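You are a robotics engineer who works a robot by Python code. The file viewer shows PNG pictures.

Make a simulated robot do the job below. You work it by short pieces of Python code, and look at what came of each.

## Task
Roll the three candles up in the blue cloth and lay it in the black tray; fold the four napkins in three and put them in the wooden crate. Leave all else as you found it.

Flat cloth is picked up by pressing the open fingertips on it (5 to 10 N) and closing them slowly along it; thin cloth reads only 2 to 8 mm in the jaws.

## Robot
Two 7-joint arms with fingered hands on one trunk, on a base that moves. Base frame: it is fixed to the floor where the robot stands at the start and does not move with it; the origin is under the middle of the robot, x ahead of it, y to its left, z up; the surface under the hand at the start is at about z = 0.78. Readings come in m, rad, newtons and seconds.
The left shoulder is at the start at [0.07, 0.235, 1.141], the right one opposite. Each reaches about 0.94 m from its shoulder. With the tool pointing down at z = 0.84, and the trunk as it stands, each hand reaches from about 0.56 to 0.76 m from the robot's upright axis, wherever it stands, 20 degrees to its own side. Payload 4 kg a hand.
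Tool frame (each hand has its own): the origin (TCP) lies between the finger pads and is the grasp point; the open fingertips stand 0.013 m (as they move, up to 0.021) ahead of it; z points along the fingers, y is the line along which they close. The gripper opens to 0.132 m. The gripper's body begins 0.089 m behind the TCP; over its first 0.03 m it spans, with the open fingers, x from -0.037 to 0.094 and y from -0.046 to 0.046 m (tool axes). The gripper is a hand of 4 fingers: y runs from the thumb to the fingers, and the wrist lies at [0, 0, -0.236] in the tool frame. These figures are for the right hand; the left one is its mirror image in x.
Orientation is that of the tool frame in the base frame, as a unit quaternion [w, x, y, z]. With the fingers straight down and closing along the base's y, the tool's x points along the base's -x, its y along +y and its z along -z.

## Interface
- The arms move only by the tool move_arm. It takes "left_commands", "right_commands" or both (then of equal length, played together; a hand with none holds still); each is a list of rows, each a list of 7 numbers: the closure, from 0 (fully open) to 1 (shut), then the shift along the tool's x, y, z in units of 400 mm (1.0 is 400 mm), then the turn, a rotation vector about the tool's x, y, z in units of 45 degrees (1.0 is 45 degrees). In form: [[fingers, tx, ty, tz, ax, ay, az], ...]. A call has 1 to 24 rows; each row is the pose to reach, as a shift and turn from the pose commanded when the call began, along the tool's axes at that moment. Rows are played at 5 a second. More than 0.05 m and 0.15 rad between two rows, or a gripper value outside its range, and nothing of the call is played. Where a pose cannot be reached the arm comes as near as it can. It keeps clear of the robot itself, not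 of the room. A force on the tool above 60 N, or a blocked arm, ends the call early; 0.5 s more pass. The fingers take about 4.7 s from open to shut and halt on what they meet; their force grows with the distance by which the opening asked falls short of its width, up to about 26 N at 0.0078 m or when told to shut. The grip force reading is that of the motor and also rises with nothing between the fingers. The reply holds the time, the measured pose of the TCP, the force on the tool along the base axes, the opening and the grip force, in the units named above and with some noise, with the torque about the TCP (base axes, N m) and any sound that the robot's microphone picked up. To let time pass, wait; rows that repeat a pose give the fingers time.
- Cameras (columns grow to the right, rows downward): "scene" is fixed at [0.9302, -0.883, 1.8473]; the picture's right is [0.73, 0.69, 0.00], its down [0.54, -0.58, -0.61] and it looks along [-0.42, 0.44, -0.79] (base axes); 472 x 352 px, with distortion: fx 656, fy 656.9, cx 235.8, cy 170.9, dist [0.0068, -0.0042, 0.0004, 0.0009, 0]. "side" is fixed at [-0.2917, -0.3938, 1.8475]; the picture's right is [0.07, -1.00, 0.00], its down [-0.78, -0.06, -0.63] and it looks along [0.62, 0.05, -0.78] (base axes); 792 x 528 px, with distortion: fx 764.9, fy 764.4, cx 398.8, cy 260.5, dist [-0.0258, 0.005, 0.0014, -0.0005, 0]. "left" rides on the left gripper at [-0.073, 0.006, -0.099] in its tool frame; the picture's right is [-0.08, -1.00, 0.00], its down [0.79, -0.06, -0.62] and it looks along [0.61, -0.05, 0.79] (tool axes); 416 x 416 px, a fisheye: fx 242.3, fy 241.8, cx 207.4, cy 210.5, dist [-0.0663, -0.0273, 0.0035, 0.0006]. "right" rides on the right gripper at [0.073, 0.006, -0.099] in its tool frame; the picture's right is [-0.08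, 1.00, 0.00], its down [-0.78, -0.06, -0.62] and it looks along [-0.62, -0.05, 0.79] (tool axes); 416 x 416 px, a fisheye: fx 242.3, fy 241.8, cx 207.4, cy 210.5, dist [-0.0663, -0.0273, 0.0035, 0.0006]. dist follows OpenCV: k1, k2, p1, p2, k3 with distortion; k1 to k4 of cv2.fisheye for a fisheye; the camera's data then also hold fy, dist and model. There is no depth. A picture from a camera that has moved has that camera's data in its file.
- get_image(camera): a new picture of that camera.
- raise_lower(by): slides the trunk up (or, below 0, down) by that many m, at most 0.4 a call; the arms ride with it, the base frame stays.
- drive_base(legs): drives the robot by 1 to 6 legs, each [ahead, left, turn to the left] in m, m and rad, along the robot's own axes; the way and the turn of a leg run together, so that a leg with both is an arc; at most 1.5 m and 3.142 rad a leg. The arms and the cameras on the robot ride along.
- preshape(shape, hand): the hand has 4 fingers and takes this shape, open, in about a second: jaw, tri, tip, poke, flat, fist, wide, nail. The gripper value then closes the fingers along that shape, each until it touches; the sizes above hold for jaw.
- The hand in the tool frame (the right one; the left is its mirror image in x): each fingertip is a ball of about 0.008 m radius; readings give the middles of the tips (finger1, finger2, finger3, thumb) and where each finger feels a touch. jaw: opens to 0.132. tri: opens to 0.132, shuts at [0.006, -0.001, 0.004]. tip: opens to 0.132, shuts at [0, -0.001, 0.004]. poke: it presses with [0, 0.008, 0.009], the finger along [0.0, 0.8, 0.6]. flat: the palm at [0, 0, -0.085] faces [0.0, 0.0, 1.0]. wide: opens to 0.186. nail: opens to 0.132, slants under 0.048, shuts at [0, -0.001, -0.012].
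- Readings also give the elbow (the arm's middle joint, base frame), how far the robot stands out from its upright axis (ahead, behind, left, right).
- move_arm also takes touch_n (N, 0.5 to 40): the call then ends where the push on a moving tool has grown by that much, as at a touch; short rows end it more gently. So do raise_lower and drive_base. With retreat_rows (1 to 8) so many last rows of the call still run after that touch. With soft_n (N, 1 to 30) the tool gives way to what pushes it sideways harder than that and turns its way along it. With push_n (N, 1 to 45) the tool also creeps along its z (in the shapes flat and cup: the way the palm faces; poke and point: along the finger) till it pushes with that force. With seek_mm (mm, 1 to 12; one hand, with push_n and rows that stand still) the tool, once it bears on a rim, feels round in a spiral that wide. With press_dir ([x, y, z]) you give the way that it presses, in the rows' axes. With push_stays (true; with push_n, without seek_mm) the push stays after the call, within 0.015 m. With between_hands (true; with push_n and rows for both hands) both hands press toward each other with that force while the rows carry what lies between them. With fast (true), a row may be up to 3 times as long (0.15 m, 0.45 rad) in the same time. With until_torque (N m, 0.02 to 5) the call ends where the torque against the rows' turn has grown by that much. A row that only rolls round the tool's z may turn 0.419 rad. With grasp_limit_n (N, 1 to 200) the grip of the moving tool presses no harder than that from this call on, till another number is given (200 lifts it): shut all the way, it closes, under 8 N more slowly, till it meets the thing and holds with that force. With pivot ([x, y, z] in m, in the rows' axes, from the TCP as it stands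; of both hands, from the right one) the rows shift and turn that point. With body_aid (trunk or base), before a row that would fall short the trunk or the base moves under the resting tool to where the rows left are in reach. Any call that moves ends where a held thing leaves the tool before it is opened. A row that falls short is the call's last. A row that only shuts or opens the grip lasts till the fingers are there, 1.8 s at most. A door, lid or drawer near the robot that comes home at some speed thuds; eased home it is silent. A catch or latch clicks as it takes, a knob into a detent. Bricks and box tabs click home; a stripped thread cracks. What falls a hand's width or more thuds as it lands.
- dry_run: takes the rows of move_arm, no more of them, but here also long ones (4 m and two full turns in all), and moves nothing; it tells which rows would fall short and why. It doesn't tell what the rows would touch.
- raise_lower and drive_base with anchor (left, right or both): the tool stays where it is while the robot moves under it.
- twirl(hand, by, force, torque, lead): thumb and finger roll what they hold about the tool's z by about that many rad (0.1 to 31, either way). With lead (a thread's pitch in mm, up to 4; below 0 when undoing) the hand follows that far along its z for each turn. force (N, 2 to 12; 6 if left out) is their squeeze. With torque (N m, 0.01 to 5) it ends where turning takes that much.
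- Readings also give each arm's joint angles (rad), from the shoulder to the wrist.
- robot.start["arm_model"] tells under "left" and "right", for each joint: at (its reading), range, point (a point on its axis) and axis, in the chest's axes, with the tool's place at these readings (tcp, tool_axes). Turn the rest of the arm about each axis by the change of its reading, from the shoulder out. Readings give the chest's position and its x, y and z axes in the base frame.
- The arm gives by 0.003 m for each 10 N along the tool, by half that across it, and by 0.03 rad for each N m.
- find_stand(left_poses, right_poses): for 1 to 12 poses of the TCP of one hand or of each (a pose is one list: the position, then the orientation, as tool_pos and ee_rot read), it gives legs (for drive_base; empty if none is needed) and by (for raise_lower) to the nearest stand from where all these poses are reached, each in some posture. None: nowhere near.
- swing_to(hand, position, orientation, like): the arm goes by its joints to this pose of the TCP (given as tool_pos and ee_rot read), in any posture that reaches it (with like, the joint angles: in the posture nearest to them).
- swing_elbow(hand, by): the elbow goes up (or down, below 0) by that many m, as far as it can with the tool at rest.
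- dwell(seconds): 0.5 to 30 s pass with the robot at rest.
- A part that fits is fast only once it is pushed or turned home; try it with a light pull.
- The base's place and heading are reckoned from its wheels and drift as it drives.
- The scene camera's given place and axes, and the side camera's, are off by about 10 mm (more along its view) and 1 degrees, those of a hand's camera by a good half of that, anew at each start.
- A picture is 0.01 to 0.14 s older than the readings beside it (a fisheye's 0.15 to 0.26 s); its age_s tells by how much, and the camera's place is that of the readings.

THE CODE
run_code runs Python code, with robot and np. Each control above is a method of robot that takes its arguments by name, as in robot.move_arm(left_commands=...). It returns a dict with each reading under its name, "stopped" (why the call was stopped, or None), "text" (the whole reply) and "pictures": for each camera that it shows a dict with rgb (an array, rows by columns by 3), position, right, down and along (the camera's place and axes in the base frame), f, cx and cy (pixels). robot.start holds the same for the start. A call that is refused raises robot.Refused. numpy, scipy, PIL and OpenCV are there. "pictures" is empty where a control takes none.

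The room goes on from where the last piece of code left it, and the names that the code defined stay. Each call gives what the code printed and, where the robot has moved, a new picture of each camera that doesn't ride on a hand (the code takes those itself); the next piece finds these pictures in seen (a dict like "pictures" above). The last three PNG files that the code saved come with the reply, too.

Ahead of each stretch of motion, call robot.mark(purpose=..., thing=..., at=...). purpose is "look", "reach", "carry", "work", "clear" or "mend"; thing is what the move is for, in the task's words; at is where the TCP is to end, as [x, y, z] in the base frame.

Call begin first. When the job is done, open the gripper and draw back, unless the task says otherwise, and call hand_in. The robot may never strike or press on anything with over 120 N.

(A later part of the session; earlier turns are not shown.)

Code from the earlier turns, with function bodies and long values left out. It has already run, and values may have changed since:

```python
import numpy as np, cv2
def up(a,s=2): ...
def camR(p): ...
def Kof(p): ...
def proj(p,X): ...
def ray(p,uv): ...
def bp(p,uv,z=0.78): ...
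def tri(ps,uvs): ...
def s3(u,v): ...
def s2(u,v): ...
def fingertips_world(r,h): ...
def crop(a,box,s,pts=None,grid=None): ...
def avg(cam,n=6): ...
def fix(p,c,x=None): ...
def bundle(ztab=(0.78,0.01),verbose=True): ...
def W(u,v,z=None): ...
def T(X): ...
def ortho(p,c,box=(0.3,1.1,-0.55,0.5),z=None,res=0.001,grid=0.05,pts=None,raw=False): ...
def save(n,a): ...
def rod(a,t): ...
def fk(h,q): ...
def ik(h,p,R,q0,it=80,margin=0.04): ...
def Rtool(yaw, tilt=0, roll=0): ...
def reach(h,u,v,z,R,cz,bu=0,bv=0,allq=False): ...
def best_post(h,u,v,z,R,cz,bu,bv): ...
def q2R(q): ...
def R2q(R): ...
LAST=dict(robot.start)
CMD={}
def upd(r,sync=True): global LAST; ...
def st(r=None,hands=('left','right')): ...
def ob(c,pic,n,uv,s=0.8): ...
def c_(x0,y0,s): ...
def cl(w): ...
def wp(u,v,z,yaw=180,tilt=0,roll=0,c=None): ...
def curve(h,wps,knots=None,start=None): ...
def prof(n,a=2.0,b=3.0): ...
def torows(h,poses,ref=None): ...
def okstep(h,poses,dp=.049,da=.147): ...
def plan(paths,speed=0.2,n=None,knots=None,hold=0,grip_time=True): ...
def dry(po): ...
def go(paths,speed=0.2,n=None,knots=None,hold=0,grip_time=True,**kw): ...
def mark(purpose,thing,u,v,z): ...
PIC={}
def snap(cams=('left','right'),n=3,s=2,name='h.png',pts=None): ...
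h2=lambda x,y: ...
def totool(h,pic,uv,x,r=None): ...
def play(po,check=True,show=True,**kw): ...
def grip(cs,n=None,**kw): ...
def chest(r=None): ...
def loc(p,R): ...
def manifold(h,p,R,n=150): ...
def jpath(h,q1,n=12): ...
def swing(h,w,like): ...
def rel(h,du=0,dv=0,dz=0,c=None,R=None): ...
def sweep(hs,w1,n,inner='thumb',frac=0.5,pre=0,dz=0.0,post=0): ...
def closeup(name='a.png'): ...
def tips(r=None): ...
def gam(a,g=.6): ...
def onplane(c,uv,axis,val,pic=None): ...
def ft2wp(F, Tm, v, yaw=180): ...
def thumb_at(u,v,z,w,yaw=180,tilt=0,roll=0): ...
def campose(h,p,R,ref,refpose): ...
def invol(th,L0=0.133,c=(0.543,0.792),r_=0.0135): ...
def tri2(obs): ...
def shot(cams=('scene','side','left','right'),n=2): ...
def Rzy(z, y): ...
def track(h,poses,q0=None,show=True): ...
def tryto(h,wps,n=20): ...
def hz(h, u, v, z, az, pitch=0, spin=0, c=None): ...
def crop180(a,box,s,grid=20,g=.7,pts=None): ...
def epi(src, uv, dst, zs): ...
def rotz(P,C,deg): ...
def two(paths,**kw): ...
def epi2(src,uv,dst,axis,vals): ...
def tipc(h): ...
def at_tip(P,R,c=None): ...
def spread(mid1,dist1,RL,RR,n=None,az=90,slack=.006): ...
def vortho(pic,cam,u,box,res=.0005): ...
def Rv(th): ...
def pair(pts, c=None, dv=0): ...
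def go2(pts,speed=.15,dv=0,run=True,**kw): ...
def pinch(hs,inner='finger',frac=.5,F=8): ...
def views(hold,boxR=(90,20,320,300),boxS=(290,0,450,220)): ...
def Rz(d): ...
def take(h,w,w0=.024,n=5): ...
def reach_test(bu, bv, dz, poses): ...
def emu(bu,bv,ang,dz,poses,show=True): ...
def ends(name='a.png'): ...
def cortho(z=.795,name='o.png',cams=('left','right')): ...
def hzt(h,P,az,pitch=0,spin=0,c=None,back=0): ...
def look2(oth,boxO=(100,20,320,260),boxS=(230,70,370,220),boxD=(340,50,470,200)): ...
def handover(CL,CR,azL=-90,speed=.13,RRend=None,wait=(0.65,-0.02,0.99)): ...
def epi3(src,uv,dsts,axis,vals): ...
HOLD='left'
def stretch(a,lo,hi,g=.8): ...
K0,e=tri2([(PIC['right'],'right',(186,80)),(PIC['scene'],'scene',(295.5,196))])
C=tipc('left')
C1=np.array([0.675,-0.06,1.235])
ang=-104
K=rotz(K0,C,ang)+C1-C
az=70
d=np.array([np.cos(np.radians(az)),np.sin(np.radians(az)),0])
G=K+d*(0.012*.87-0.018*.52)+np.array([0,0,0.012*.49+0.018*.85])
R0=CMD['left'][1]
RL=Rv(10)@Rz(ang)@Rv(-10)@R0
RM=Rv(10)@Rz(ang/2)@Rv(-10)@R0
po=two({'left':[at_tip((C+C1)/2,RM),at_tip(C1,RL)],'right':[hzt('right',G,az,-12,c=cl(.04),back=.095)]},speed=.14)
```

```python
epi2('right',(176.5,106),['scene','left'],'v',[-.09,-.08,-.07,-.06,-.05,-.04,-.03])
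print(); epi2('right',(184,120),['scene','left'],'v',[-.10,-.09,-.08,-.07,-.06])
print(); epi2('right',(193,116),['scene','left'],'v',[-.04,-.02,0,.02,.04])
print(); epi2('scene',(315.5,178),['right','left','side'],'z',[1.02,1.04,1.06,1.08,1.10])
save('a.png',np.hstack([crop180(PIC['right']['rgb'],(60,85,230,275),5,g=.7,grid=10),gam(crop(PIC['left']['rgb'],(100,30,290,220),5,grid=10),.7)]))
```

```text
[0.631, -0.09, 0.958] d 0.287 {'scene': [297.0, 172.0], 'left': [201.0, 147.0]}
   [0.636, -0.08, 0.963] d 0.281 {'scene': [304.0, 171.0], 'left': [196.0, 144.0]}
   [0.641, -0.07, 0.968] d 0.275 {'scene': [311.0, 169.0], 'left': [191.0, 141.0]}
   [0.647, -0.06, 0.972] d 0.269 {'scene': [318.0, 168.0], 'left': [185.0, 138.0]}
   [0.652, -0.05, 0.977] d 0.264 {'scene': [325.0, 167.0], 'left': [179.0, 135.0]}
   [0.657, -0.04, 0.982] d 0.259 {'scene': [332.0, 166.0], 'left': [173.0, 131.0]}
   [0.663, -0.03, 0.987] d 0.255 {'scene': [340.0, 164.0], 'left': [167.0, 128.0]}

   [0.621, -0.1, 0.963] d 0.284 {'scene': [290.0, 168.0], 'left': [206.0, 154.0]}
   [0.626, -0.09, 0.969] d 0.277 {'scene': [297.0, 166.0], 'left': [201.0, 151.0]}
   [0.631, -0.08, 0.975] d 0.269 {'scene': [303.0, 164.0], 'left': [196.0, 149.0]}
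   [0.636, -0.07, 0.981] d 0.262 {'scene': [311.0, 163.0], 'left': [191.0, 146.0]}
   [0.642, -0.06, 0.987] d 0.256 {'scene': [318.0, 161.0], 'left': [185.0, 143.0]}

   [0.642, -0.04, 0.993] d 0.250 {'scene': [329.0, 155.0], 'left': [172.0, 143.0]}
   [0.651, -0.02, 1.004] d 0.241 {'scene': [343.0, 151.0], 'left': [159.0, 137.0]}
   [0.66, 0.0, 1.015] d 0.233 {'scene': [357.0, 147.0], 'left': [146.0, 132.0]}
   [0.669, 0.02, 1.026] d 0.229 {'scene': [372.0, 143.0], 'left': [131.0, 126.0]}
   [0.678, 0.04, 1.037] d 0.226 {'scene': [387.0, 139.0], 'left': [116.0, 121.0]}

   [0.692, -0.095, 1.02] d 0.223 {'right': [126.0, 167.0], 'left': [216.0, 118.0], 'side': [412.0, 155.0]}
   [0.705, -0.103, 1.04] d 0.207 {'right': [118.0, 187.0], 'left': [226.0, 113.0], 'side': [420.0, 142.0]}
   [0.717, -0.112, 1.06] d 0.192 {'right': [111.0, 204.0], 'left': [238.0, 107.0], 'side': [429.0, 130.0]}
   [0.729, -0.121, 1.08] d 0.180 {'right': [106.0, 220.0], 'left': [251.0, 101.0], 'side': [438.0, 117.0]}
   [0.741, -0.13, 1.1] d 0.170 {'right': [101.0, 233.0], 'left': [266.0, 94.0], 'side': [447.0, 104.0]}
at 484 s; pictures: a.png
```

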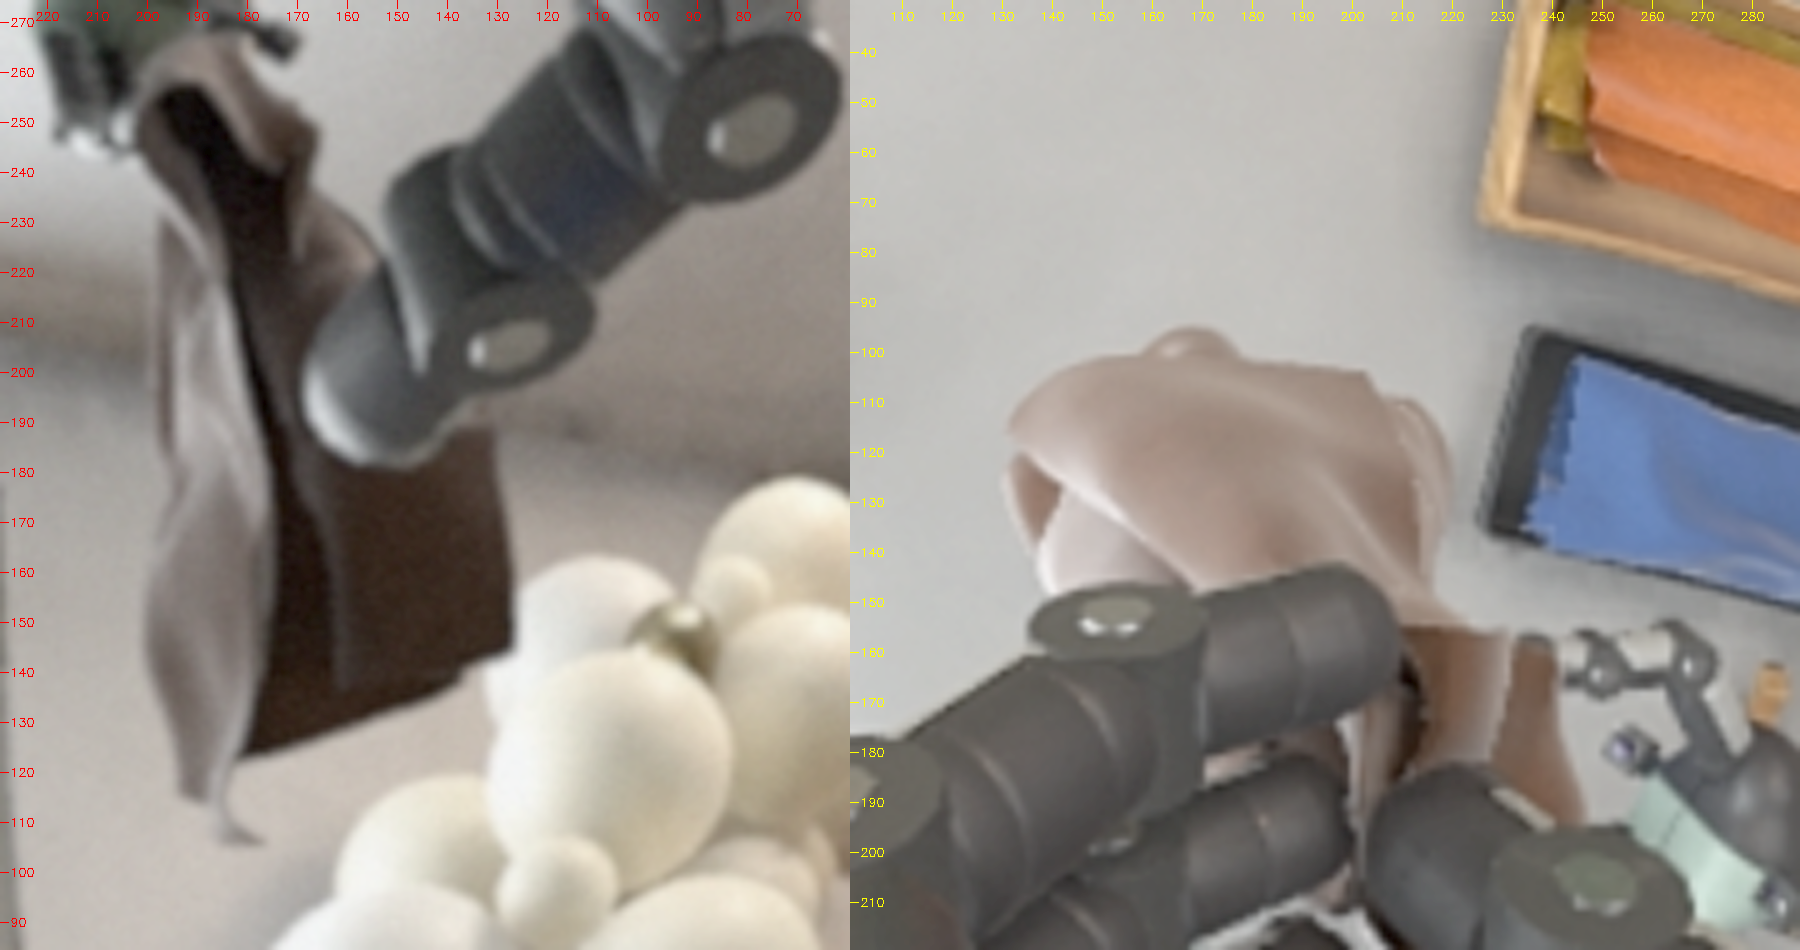

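```python
print(tri2([(PIC['right'],'right',(176.5,106)),(PIC['scene'],'scene',(315.5,178))]))
FT=np.vstack([np.array(list(fingertips_world(LAST,h).values()) if isinstance(fingertips_world(LAST,h),dict) else fingertips_world(LAST,h)) for h in ('left','right')])
print(T(FT).round(4))
ps=proj(fix(PIC['scene'],'scene'),FT); pr=proj(fix(PIC['right'],'right'),FT)
print(ps.round(1),pr.round(1))
save('a.png',np.hstack([crop180(PIC['right']['rgb'],(140,130,280,280),6,g=.6,grid=10,pts=pr),gam(crop(PIC['scene']['rgb'],(225,35,385,185),6,pts=ps,grid=10),.7)]))
```

```text
(array([ 0.6497, -0.0671,  0.9652]), [0.0077, 0.0077])
[[ 0.6973 -0.0486  1.2402]
 [ 0.6753 -0.0494  1.2344]
 [ 0.6526 -0.054   1.2313]
 [ 0.6758 -0.066   1.2406]
 [ 0.5713 -0.1293  0.9612]
 [ 0.57   -0.1338  0.9842]
 [ 0.5675 -0.1376  1.0069]
 [ 0.6233 -0.1548  0.9844]]
[[367.3  70.5]
 [357.7  63. ]
 [346.1  54.8]
 [347.8  63.2]
 [261.5 152.3]
 [259.4 144.1]
 [257.4 135.1]
 [261.2 171. ]] [[178.6 248.8]
 [189.8 250.5]
 [201.5 255.1]
 [186.6 260.4]
 [251.9 151.1]
 [250.8 189.3]
 [251.6 220.5]
 [149.5 199.4]]
at 484 s; pictures: a.png
```

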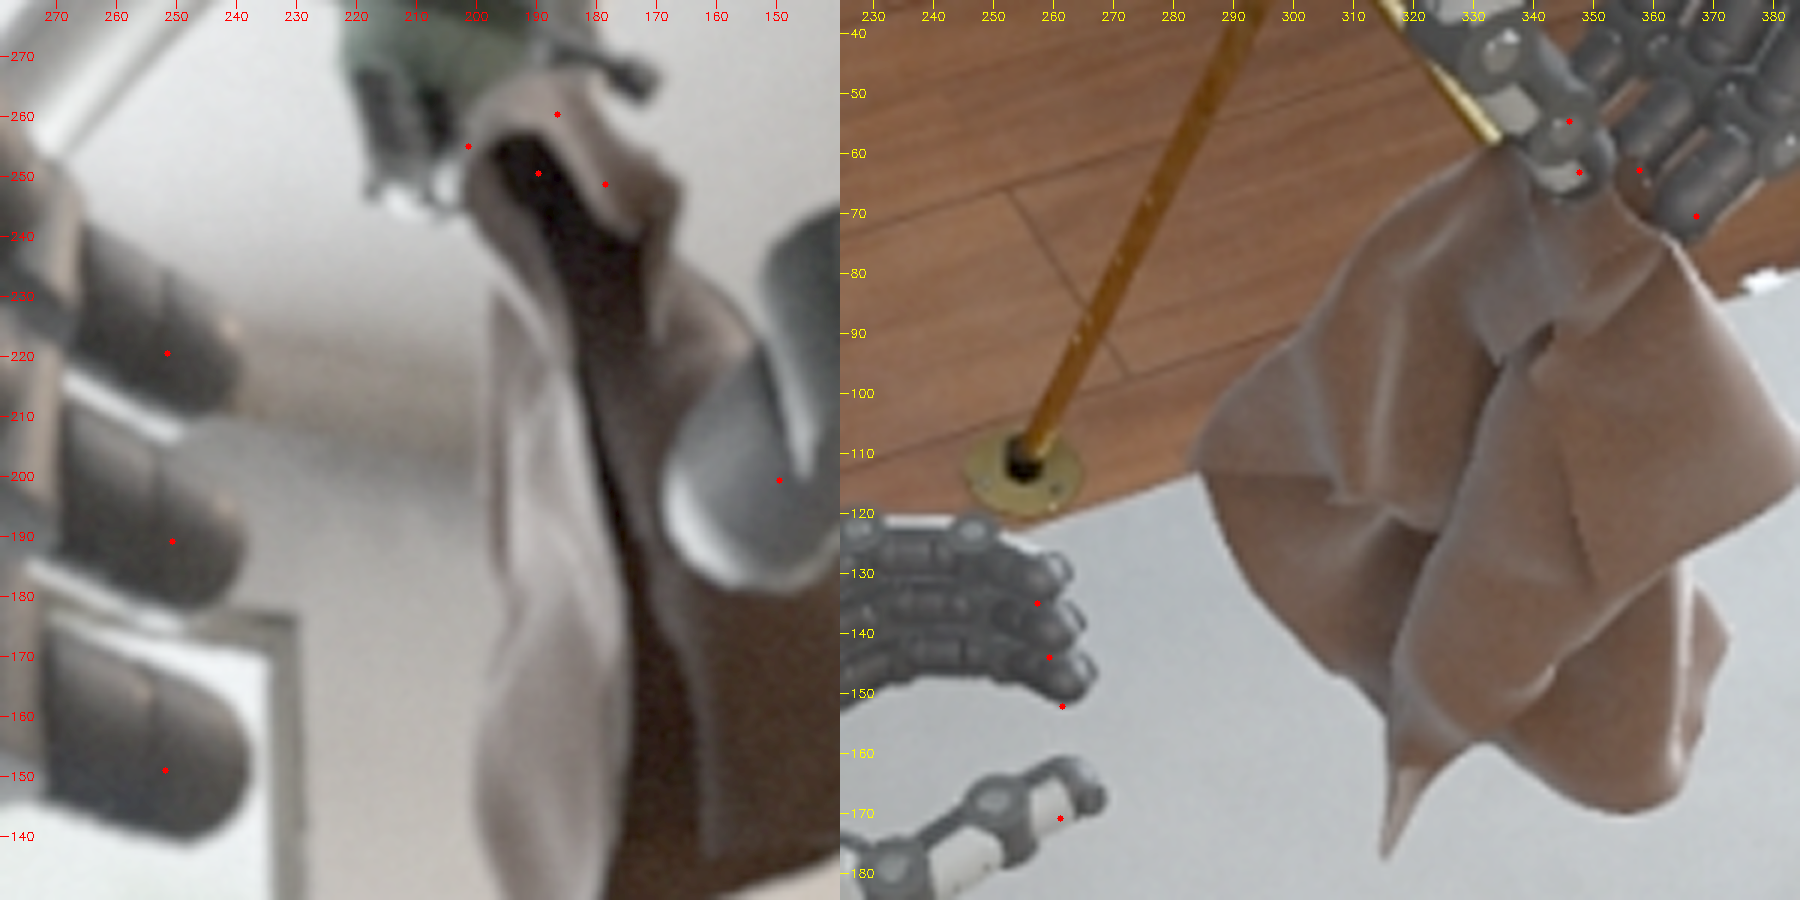

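```python
print(tri2([(PIC['right'],'right',(127.5,144)),(PIC['scene'],'scene',(314.5,183))]))
C=tipc('left'); ang=-50
K=rotz((0.683,-0.087,1.0),C,ang); print(K)
G=K+np.array([0.003,0.013,0.017])
R0=CMD['left'][1]
RL=Rv(10)@Rz(ang)@Rv(-10)@R0
po=two({'left':[at_tip(C,RL)],'right':[hzt('right',G,90,5,c=cl(.036),back=.075)]},speed=.14)
r=play(po)
shot(n=1); shot(n=1); shot(n=4)
save('a.png',np.hstack([crop180(PIC['right']['rgb'],(130,90,290,290),5,g=.6,grid=10),gam(crop(PIC['scene']['rgb'],(240,30,400,230),5,grid=10),.7)]))
```

```text
(array([ 0.6856, -0.0899,  0.9958]), [0.0, 0.0])
[ 0.6594591  -0.08348362  1.        ]
rows 13 True
left err 0.0001 margin 0.31 q [ 2.63  0.54 -2.24  2.   -1.11  0.7  -2.45] elb [0.47 0.19 1.58]
right err 0.0002 margin 0.72 q [ 1.11  0.69 -1.73  1.68 -0.01  0.64 -0.57] elb [ 0.46 -0.64  1.19]
rows 13
t 487.4 stopped None {}
  left T [0.6748, -0.0592, 1.2405] y [0.69, 0.72, 0.02] z [0.08, -0.04, -1.0] F [-0.5, 0.1, 0.0] w 0.0062 gf 6.9 elb [0.47, 0.19, 1.58] q [2.62, 0.56, -2.21, 2.01, -1.15, 0.69, -2.46]
  right T [0.6617, -0.1493, 1.0228] y [-1.0, -0.0, -0.0] z [-0.0, 1.0, -0.09] F [-1.4, 0.4, 0.5] w 0.0378 gf 0.0 elb [0.46, -0.65, 1.19] q [1.11, 0.7, -1.72, 1.7, -0.03, 0.62, -0.59]
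at 488 s; pictures: scene, side, a.png
```

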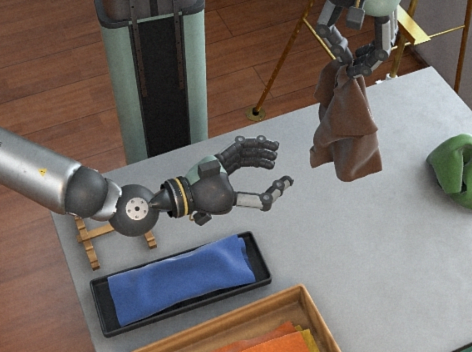

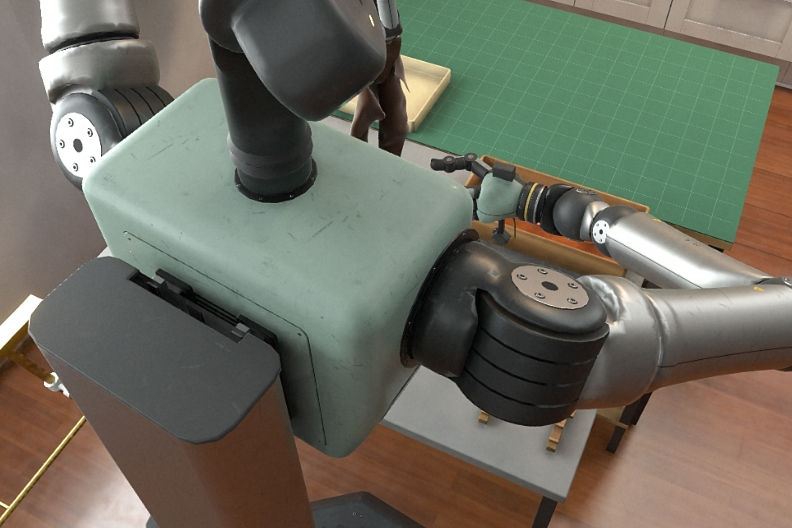

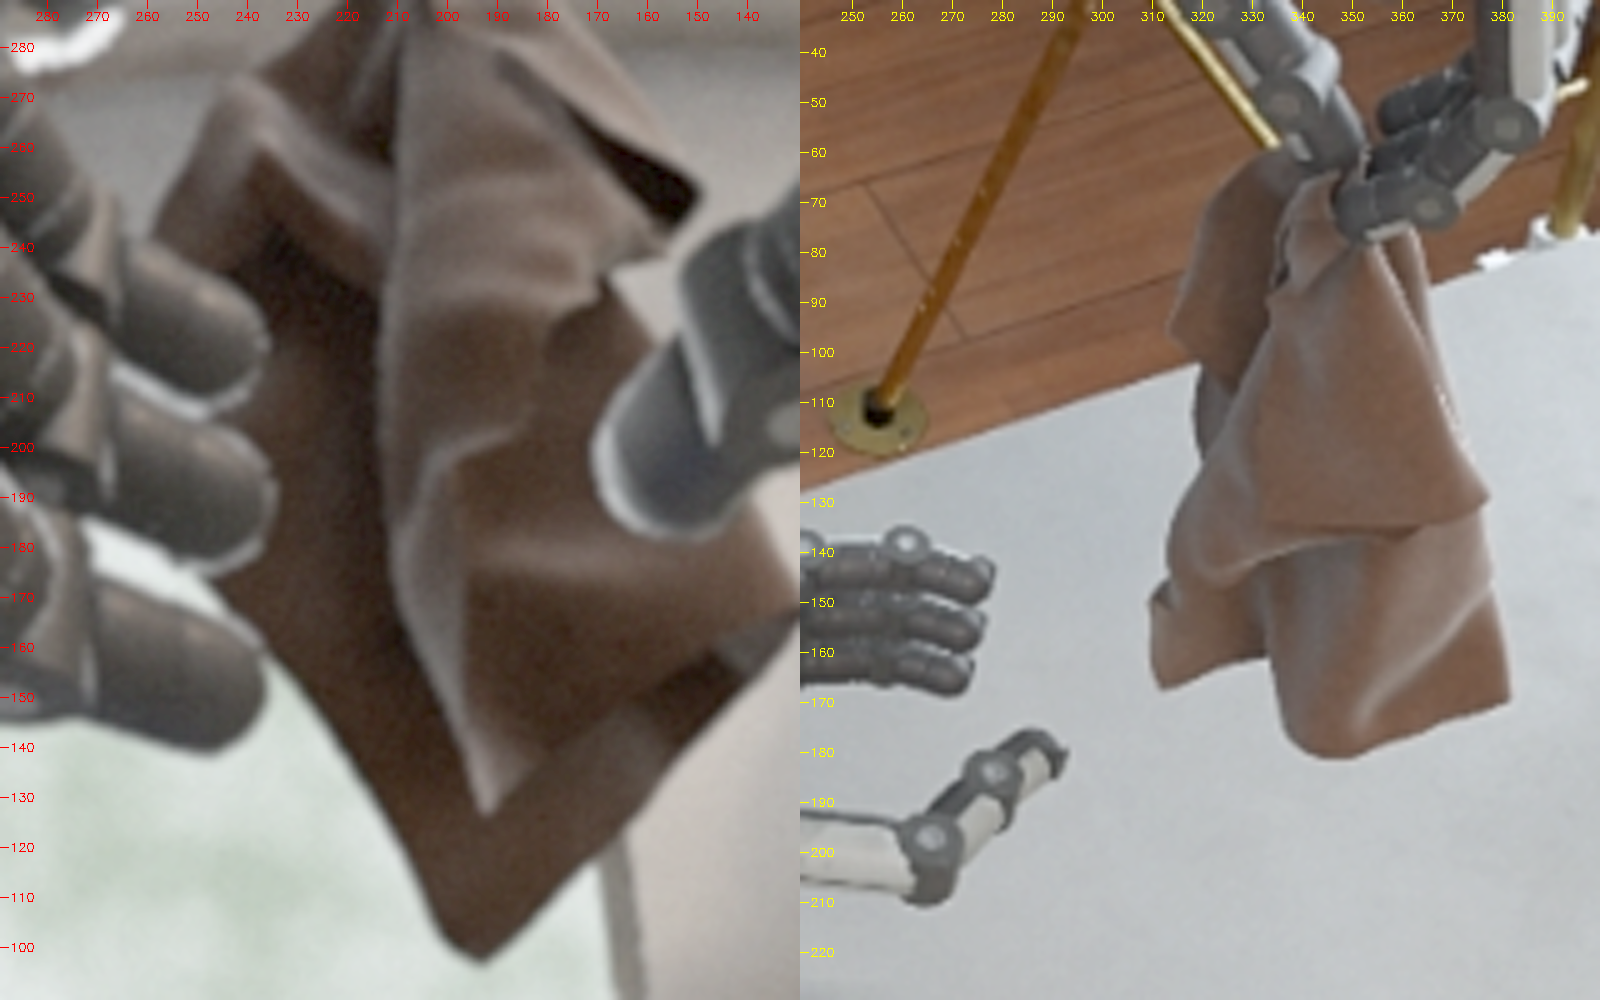

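```python
def epiR(uv,vals,axis='v'):
    for z in vals:
        X=onplane('right',np.array([uv],float),axis,z)[0]
        print('  ',X.round(3).tolist(),'d %.3f'%np.linalg.norm(X-tipc(HOLD)),'scene',(proj(fix(PIC['scene'],'scene'),np.array([W(*X)]))[0]+[1,-5]).round(0).tolist(),'side',proj(fix(PIC['side'],'side'),np.array([W(*X)]))[0].round(0).tolist(),'left',proj(fix(PIC['left'],'left'),np.array([W(*X)]))[0].round(0).tolist())
for uv in [(192,127),(193,97),(130,168),(197,172),(210,172)]:
    print(uv); epiR(uv,[-.10,-.085,-.07,-.055,-.04,-.025])
shot(n=6)
save('a.png',np.hstack([crop180(stretch(PIC['right']['rgb'],10,170,.7),(110,90,250,250),6,g=1,grid=10),crop(stretch(PIC['scene']['rgb'],40,170,1),(300,100,390,190),10,grid=10)[:900].repeat(1,0) if False else np.pad(crop(stretch(PIC['scene']['rgb'],40,170,1),(300,100,390,190),10,grid=10),((0,60),(0,0),(0,0)))]))
save('b.png',np.hstack([crop(stretch(PIC['side']['rgb'],0,170,.7),(335,40,425,170),7,grid=10),gam(crop(PIC['left']['rgb'],(120,70,270,200),7,grid=10),.8)]))
```

```text
(192, 127)
   [0.667, -0.1, 0.994] d 0.244 scene [305.0, 172.0] side [408.0, 177.0] left [236.0, 104.0]
   [0.668, -0.085, 0.997] d 0.239 scene [313.0, 168.0] side [400.0, 172.0] left [228.0, 109.0]
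   [0.67, -0.07, 1.001] d 0.235 scene [322.0, 165.0] side [392.0, 168.0] left [219.0, 115.0]
   [0.671, -0.055, 1.004] d 0.231 scene [331.0, 162.0] side [384.0, 163.0] left [210.0, 121.0]
   [0.672, -0.04, 1.007] d 0.229 scene [340.0, 158.0] side [376.0, 158.0] left [202.0, 127.0]
   [0.673, -0.025, 1.01] d 0.227 scene [349.0, 155.0] side [368.0, 153.0] left [193.0, 133.0]
(193, 97)
   [0.664, -0.1, 0.973] d 0.265 scene [303.0, 178.0] side [407.0, 188.0] left [236.0, 104.0]
   [0.665, -0.085, 0.974] d 0.262 scene [311.0, 176.0] side [399.0, 184.0] left [228.0, 109.0]
   [0.666, -0.07, 0.975] d 0.260 scene [319.0, 173.0] side [391.0, 180.0] left [220.0, 114.0]
   [0.667, -0.055, 0.977] d 0.259 scene [328.0, 170.0] side [383.0, 176.0] left [212.0, 119.0]
   [0.668, -0.04, 0.978] d 0.258 scene [336.0, 167.0] side [375.0, 172.0] left [204.0, 124.0]
   [0.669, -0.025, 0.979] d 0.258 scene [345.0, 164.0] side [367.0, 169.0] left [196.0, 130.0]
(130, 168)
   [0.717, -0.1, 1.02] d 0.223 scene [321.0, 186.0] side [421.0, 146.0] left [215.0, 79.0]
   [0.723, -0.085, 1.025] d 0.216 scene [332.0, 184.0] side [415.0, 139.0] left [203.0, 83.0]
   [0.729, -0.07, 1.031] d 0.211 scene [343.0, 182.0] side [408.0, 131.0] left [191.0, 86.0]
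   [0.735, -0.055, 1.037] d 0.207 scene [354.0, 179.0] side [401.0, 124.0] left [179.0, 90.0]
   [0.741, -0.04, 1.042] d 0.205 scene [365.0, 177.0] side [395.0, 116.0] left [167.0, 95.0]
   [0.746, -0.025, 1.048] d 0.203 scene [376.0, 175.0] side [388.0, 109.0] left [154.0, 100.0]
(197, 172)
   [0.667, -0.1, 1.029] d 0.210 scene [307.0, 159.0] side [408.0, 162.0] left [238.0, 107.0]
   [0.668, -0.085, 1.035] d 0.202 scene [316.0, 154.0] side [400.0, 155.0] left [229.0, 114.0]
   [0.67, -0.07, 1.041] d 0.194 scene [325.0, 149.0] side [391.0, 149.0] left [220.0, 120.0]
   [0.671, -0.055, 1.048] d 0.187 scene [335.0, 144.0] side [383.0, 142.0] left [210.0, 127.0]
   [0.672, -0.04, 1.054] d 0.182 scene [344.0, 140.0] side [375.0, 136.0] left [200.0, 135.0]
   [0.673, -0.025, 1.061] d 0.178 scene [353.0, 135.0] side [367.0, 130.0] left [190.0, 143.0]
(210, 172)
   [0.658, -0.1, 1.029] d 0.210 scene [304.0, 154.0] side [405.0, 165.0] left [243.0, 113.0]
   [0.658, -0.085, 1.036] d 0.201 scene [313.0, 149.0] side [397.0, 159.0] left [234.0, 120.0]
   [0.658, -0.07, 1.042] d 0.194 scene [322.0, 144.0] side [388.0, 153.0] left [225.0, 127.0]
   [0.659, -0.055, 1.049] d 0.187 scene [331.0, 139.0] side [380.0, 147.0] left [216.0, 135.0]
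   [0.659, -0.04, 1.055] d 0.182 scene [340.0, 133.0] side [371.0, 140.0] left [207.0, 143.0]
   [0.659, -0.025, 1.062] d 0.178 scene [349.0, 128.0] side [362.0, 134.0] left [197.0, 151.0]
at 488 s; pictures: a.png, b.png
```

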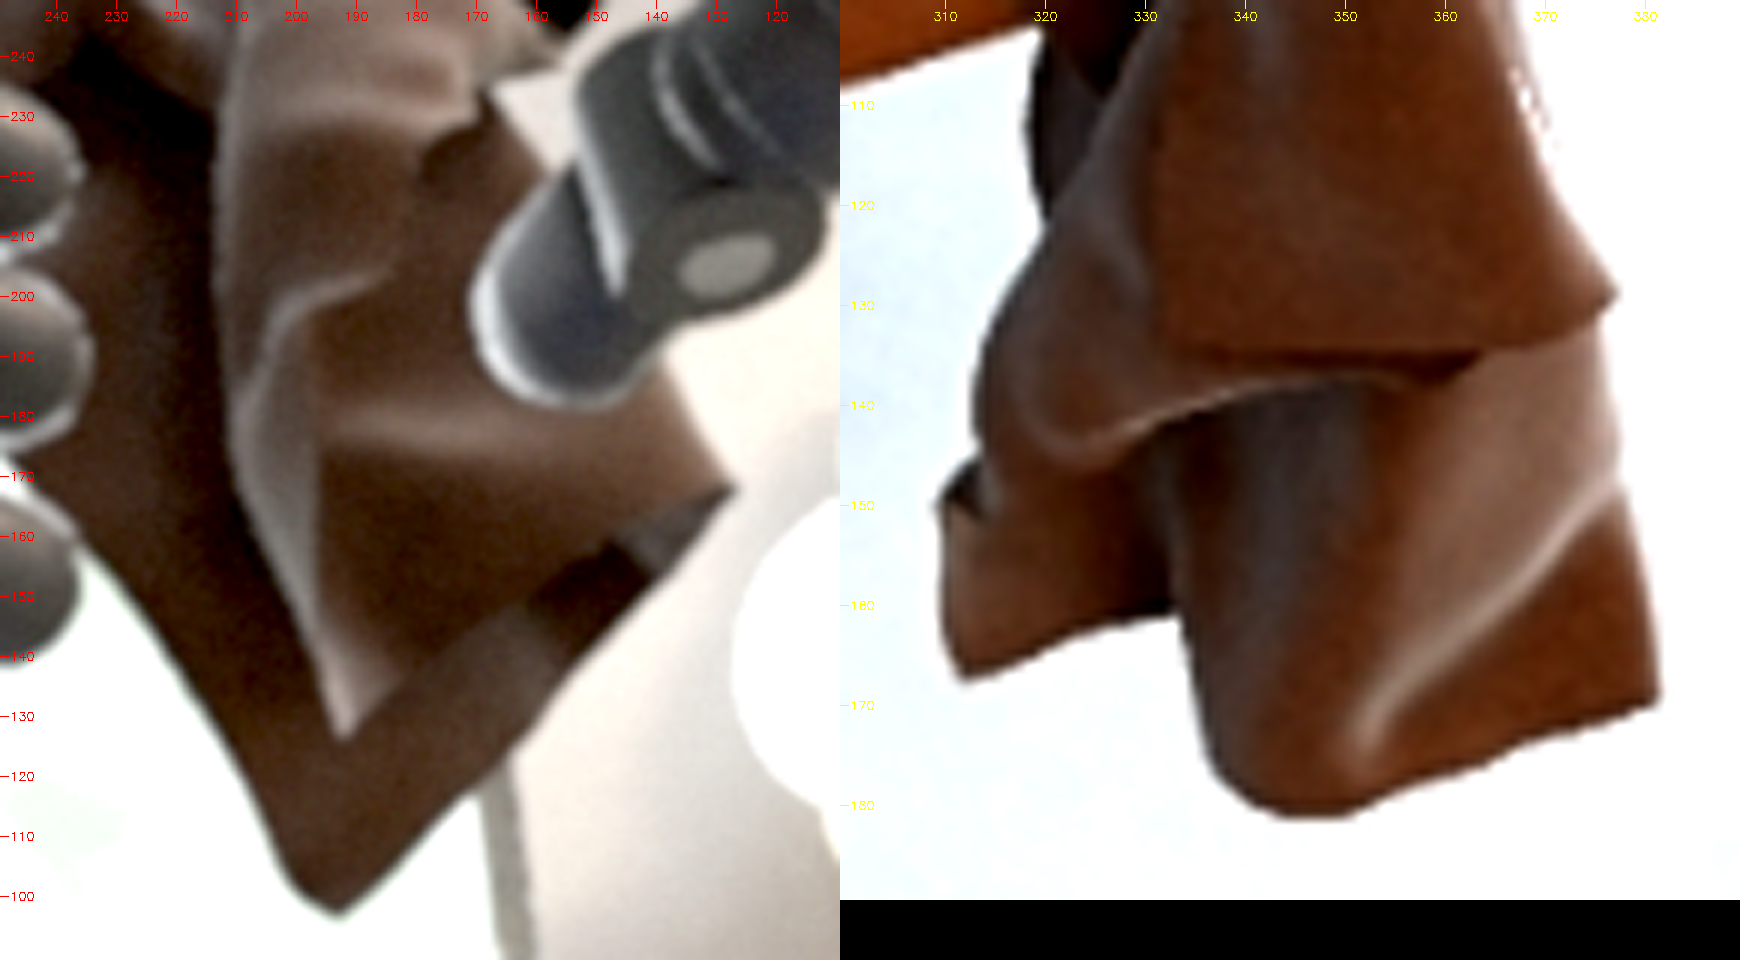

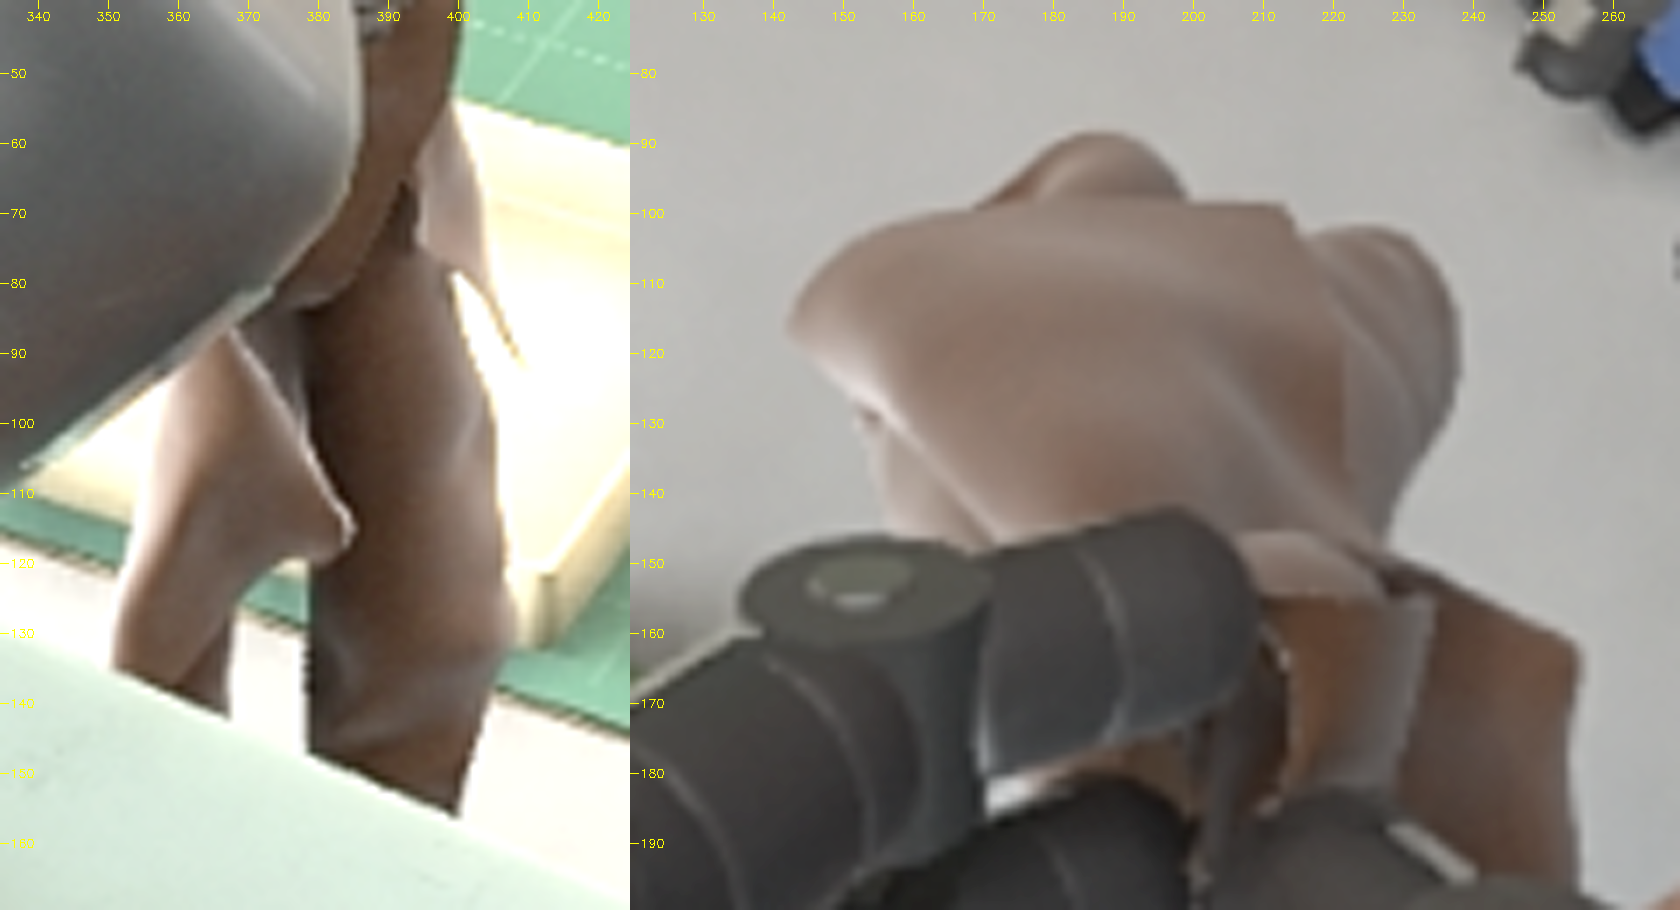

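```python
C=tipc('left'); ang=70
K=rotz((0.668,-0.035,0.978),C,ang); print(K)
G=np.array([0.644,-0.056,0.995])
R0=CMD['left'][1]
RL=Rv(10)@Rz(ang)@Rv(-10)@R0
mark('reach','brown napkin corner',*G)
po=two({'left':[at_tip(C,RL)],'right':[hzt('right',G,90,-12,c=cl(.03),back=.07)]},speed=.14)
r=play(po)
shot(n=1); shot(n=1); shot(n=5)
PQ1=dict(PIC)
save('a.png',np.hstack([crop180(PIC['right']['rgb'],(130,90,290,290),5,g=.6,grid=10),gam(crop(PIC['scene']['rgb'],(240,30,400,230),5,grid=10),.7)]))
```

```text
[ 0.64911354 -0.05802734  0.978     ]
rows 17 True
left err 0.0001 margin 0.27 q [ 2.56  0.68 -2.08  2.1  -1.2   0.54 -1.2 ] elb [0.47 0.23 1.55]
right err 0.0001 margin 0.84 q [ 0.82  0.54 -1.64  1.42  0.21  0.91 -0.63] elb [ 0.44 -0.59  1.11]
rows 17
t 492.4 stopped None {}
  left T [0.6736, -0.0586, 1.2403] y [-0.42, 0.89, -0.17] z [0.18, -0.1, -0.98] F [-0.1, 0.2, -0.6] w 0.0062 gf 7.3 elb [0.47, 0.23, 1.55] q [2.56, 0.69, -2.06, 2.11, -1.22, 0.54, -1.2]
  right T [0.643, -0.1285, 0.9787] y [-1.0, -0.01, 0.0] z [-0.01, 0.98, 0.2] F [-1.6, 0.7, 1.6] w 0.0316 gf 0.1 elb [0.44, -0.6, 1.11] q [0.83, 0.54, -1.66, 1.43, 0.22, 0.9, -0.62]
at 492 s; pictures: scene, side, a.png
```

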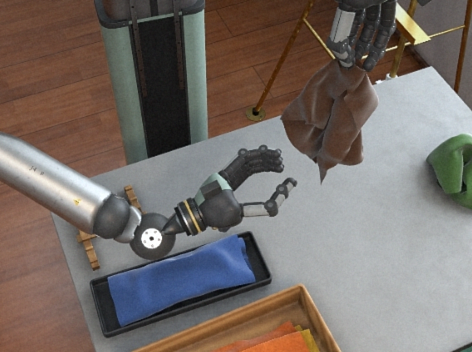

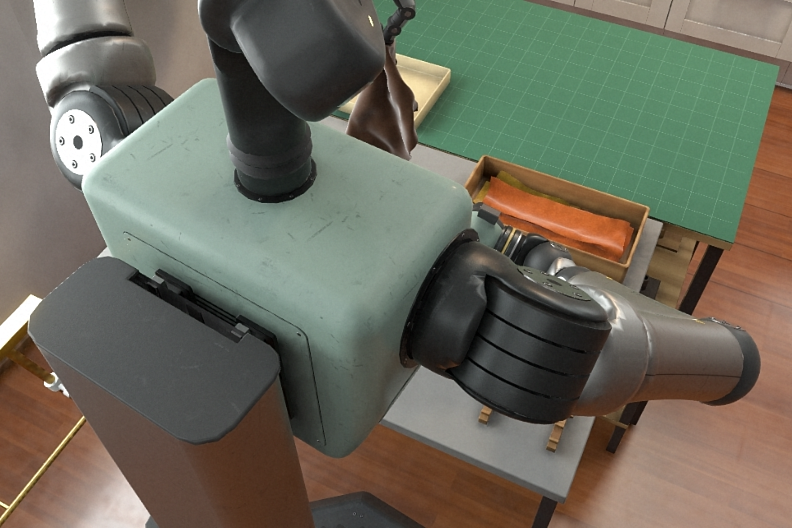

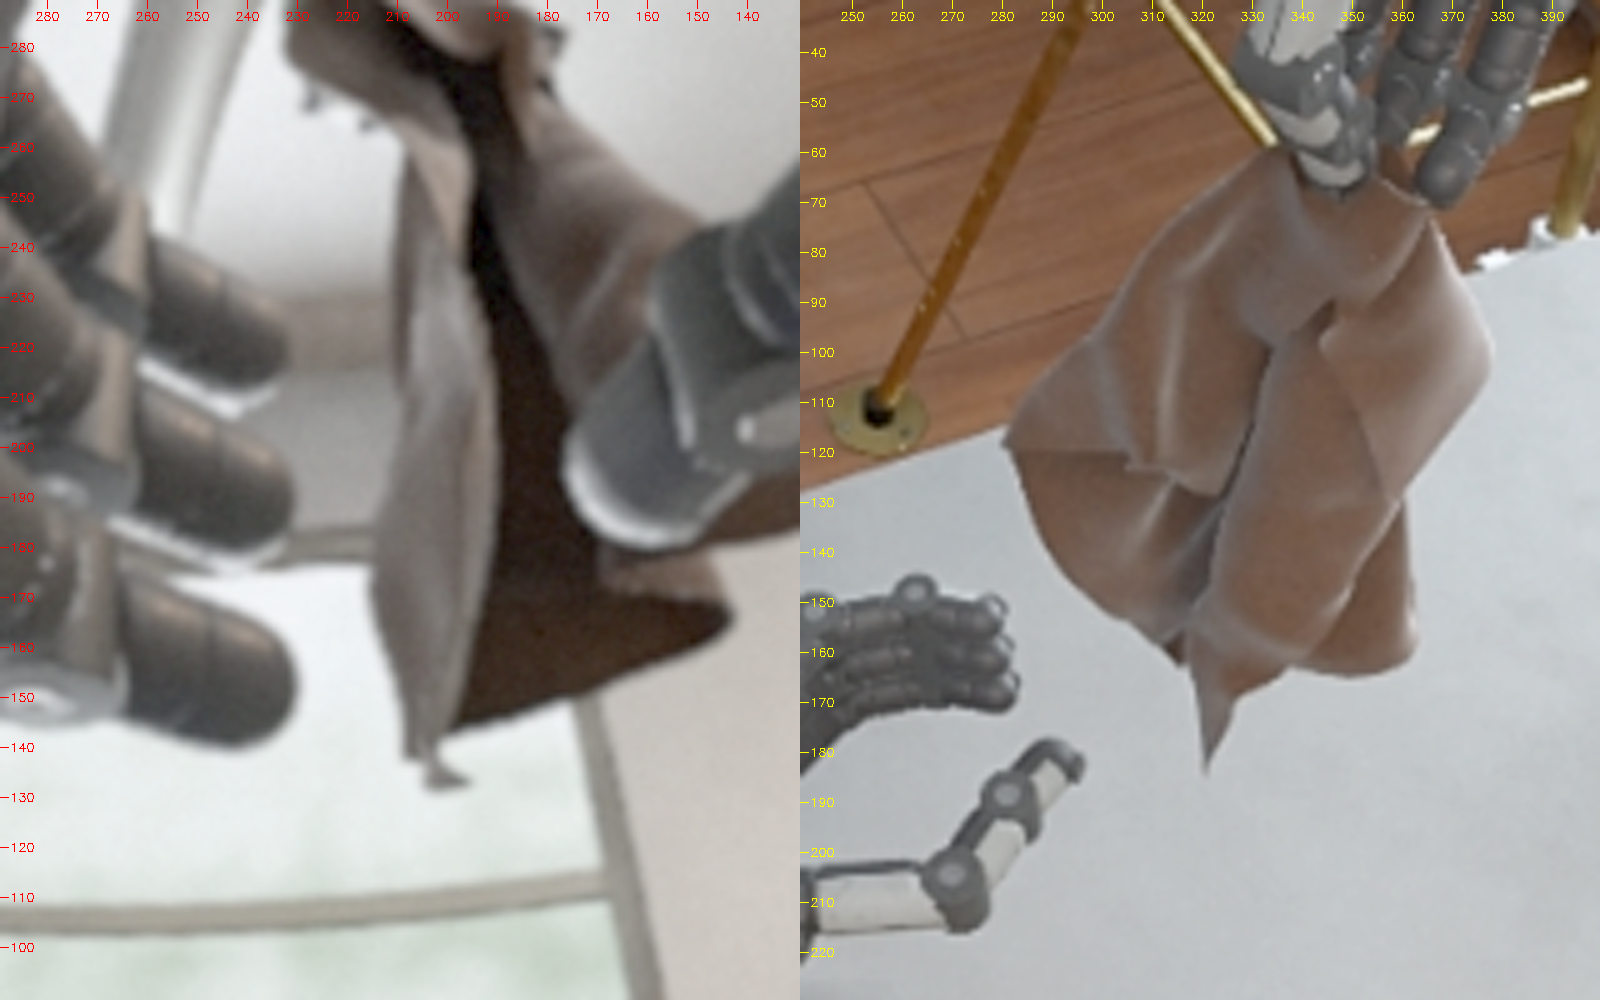

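```python
for uv in [(195,133),(204,132),(202,140),(198,150),(194,165),(169,175)]:
    print(uv); epiR(uv,[-.085,-.075,-.065,-.055,-.045])
```

```text
(195, 133)
   [0.645, -0.085, 0.963] d 0.275 scene [305.0, 171.0] side [393.0, 197.0] left [183.0, 139.0]
   [0.646, -0.075, 0.969] d 0.268 scene [311.0, 167.0] side [388.0, 192.0] left [178.0, 137.0]
   [0.647, -0.065, 0.975] d 0.262 scene [317.0, 163.0] side [383.0, 187.0] left [173.0, 135.0]
   [0.648, -0.055, 0.981] d 0.256 scene [323.0, 160.0] side [377.0, 182.0] left [167.0, 133.0]
   [0.648, -0.045, 0.987] d 0.250 scene [329.0, 156.0] side [372.0, 177.0] left [162.0, 130.0]
(204, 132)
   [0.64, -0.085, 0.963] d 0.276 scene [303.0, 168.0] side [392.0, 199.0] left [181.0, 142.0]
   [0.64, -0.075, 0.969] d 0.269 scene [309.0, 164.0] side [386.0, 194.0] left [176.0, 140.0]
   [0.64, -0.065, 0.975] d 0.263 scene [315.0, 161.0] side [381.0, 190.0] left [171.0, 138.0]
   [0.641, -0.055, 0.98] d 0.257 scene [321.0, 157.0] side [375.0, 185.0] left [165.0, 136.0]
   [0.641, -0.045, 0.986] d 0.251 scene [326.0, 153.0] side [370.0, 180.0] left [160.0, 135.0]
(202, 140)
   [0.641, -0.085, 0.969] d 0.269 scene [304.0, 167.0] side [392.0, 196.0] left [182.0, 142.0]
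   [0.642, -0.075, 0.975] d 0.262 scene [310.0, 163.0] side [387.0, 191.0] left [177.0, 140.0]
   [0.642, -0.065, 0.982] d 0.256 scene [316.0, 159.0] side [381.0, 186.0] left [172.0, 138.0]
   [0.643, -0.055, 0.988] d 0.249 scene [322.0, 155.0] side [376.0, 181.0] left [166.0, 136.0]
   [0.643, -0.045, 0.994] d 0.243 scene [328.0, 151.0] side [370.0, 176.0] left [160.0, 134.0]
(198, 150)
   [0.645, -0.085, 0.977] d 0.261 scene [306.0, 165.0] side [393.0, 191.0] left [183.0, 141.0]
   [0.646, -0.075, 0.984] d 0.254 scene [312.0, 161.0] side [388.0, 186.0] left [178.0, 139.0]
   [0.646, -0.065, 0.991] d 0.246 scene [318.0, 157.0] side [382.0, 180.0] left [173.0, 137.0]
   [0.647, -0.055, 0.997] d 0.239 scene [324.0, 153.0] side [377.0, 175.0] left [167.0, 135.0]
   [0.648, -0.045, 1.004] d 0.233 scene [330.0, 149.0] side [371.0, 170.0] left [162.0, 133.0]
(194, 165)
   [0.649, -0.085, 0.989] d 0.248 scene [307.0, 163.0] side [394.0, 184.0] left [185.0, 141.0]
   [0.65, -0.075, 0.997] d 0.240 scene [314.0, 158.0] side [389.0, 178.0] left [180.0, 139.0]
   [0.651, -0.065, 1.005] d 0.231 scene [320.0, 154.0] side [383.0, 172.0] left [175.0, 137.0]
   [0.652, -0.055, 1.013] d 0.223 scene [326.0, 150.0] side [378.0, 166.0] left [169.0, 135.0]
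   [0.653, -0.045, 1.021] d 0.216 scene [333.0, 145.0] side [373.0, 160.0] left [163.0, 132.0]
(169, 175)
   [0.668, -0.085, 0.996] d 0.240 scene [313.0, 169.0] side [400.0, 173.0] left [192.0, 131.0]
   [0.671, -0.075, 1.005] d 0.231 scene [320.0, 165.0] side [395.0, 166.0] left [187.0, 128.0]
   [0.673, -0.065, 1.013] d 0.222 scene [327.0, 161.0] side [390.0, 160.0] left [182.0, 125.0]
   [0.676, -0.055, 1.021] d 0.214 scene [334.0, 157.0] side [385.0, 153.0] left [177.0, 121.0]
   [0.678, -0.045, 1.03] d 0.206 scene [341.0, 153.0] side [380.0, 146.0] left [172.0, 118.0]
at 492 s; pictures: none, as the robot has not moved
```

```python
G=np.array([0.645,-0.060,0.997])
po=plan({'right':[hzt('right',G+[0,0,-.003],90,-12,c=cl(.024),back=.03),hzt('right',G,90,-12,c=cl(.022))]},n=6)
p,R,c=po['right'][-1]; po['right']+=[(p,R,cl(x)) for x in (.016,.010,.004,0,0)]
r=play(po,grasp_limit_n=7)
shot(n=1); shot(n=4)
save('a.png',np.hstack([crop180(PIC['right']['rgb'],(130,120,290,290),5,g=.6,grid=10),gam(crop(PIC['scene']['rgb'],(240,50,400,220),5,grid=10),.7)]))
```

```text
rows 11
t 497.3 stopped None {}
  right T [0.6438, -0.0642, 0.9946] y [-1.0, -0.01, 0.0] z [-0.0, 0.98, 0.2] F [-1.4, 0.4, 1.7] w 0.0 gf 7.1 elb [0.46, -0.56, 1.1] q [0.84, 0.43, -1.65, 1.43, 0.2, 0.78, -0.63]
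at 499 s; pictures: scene, side, a.png
```

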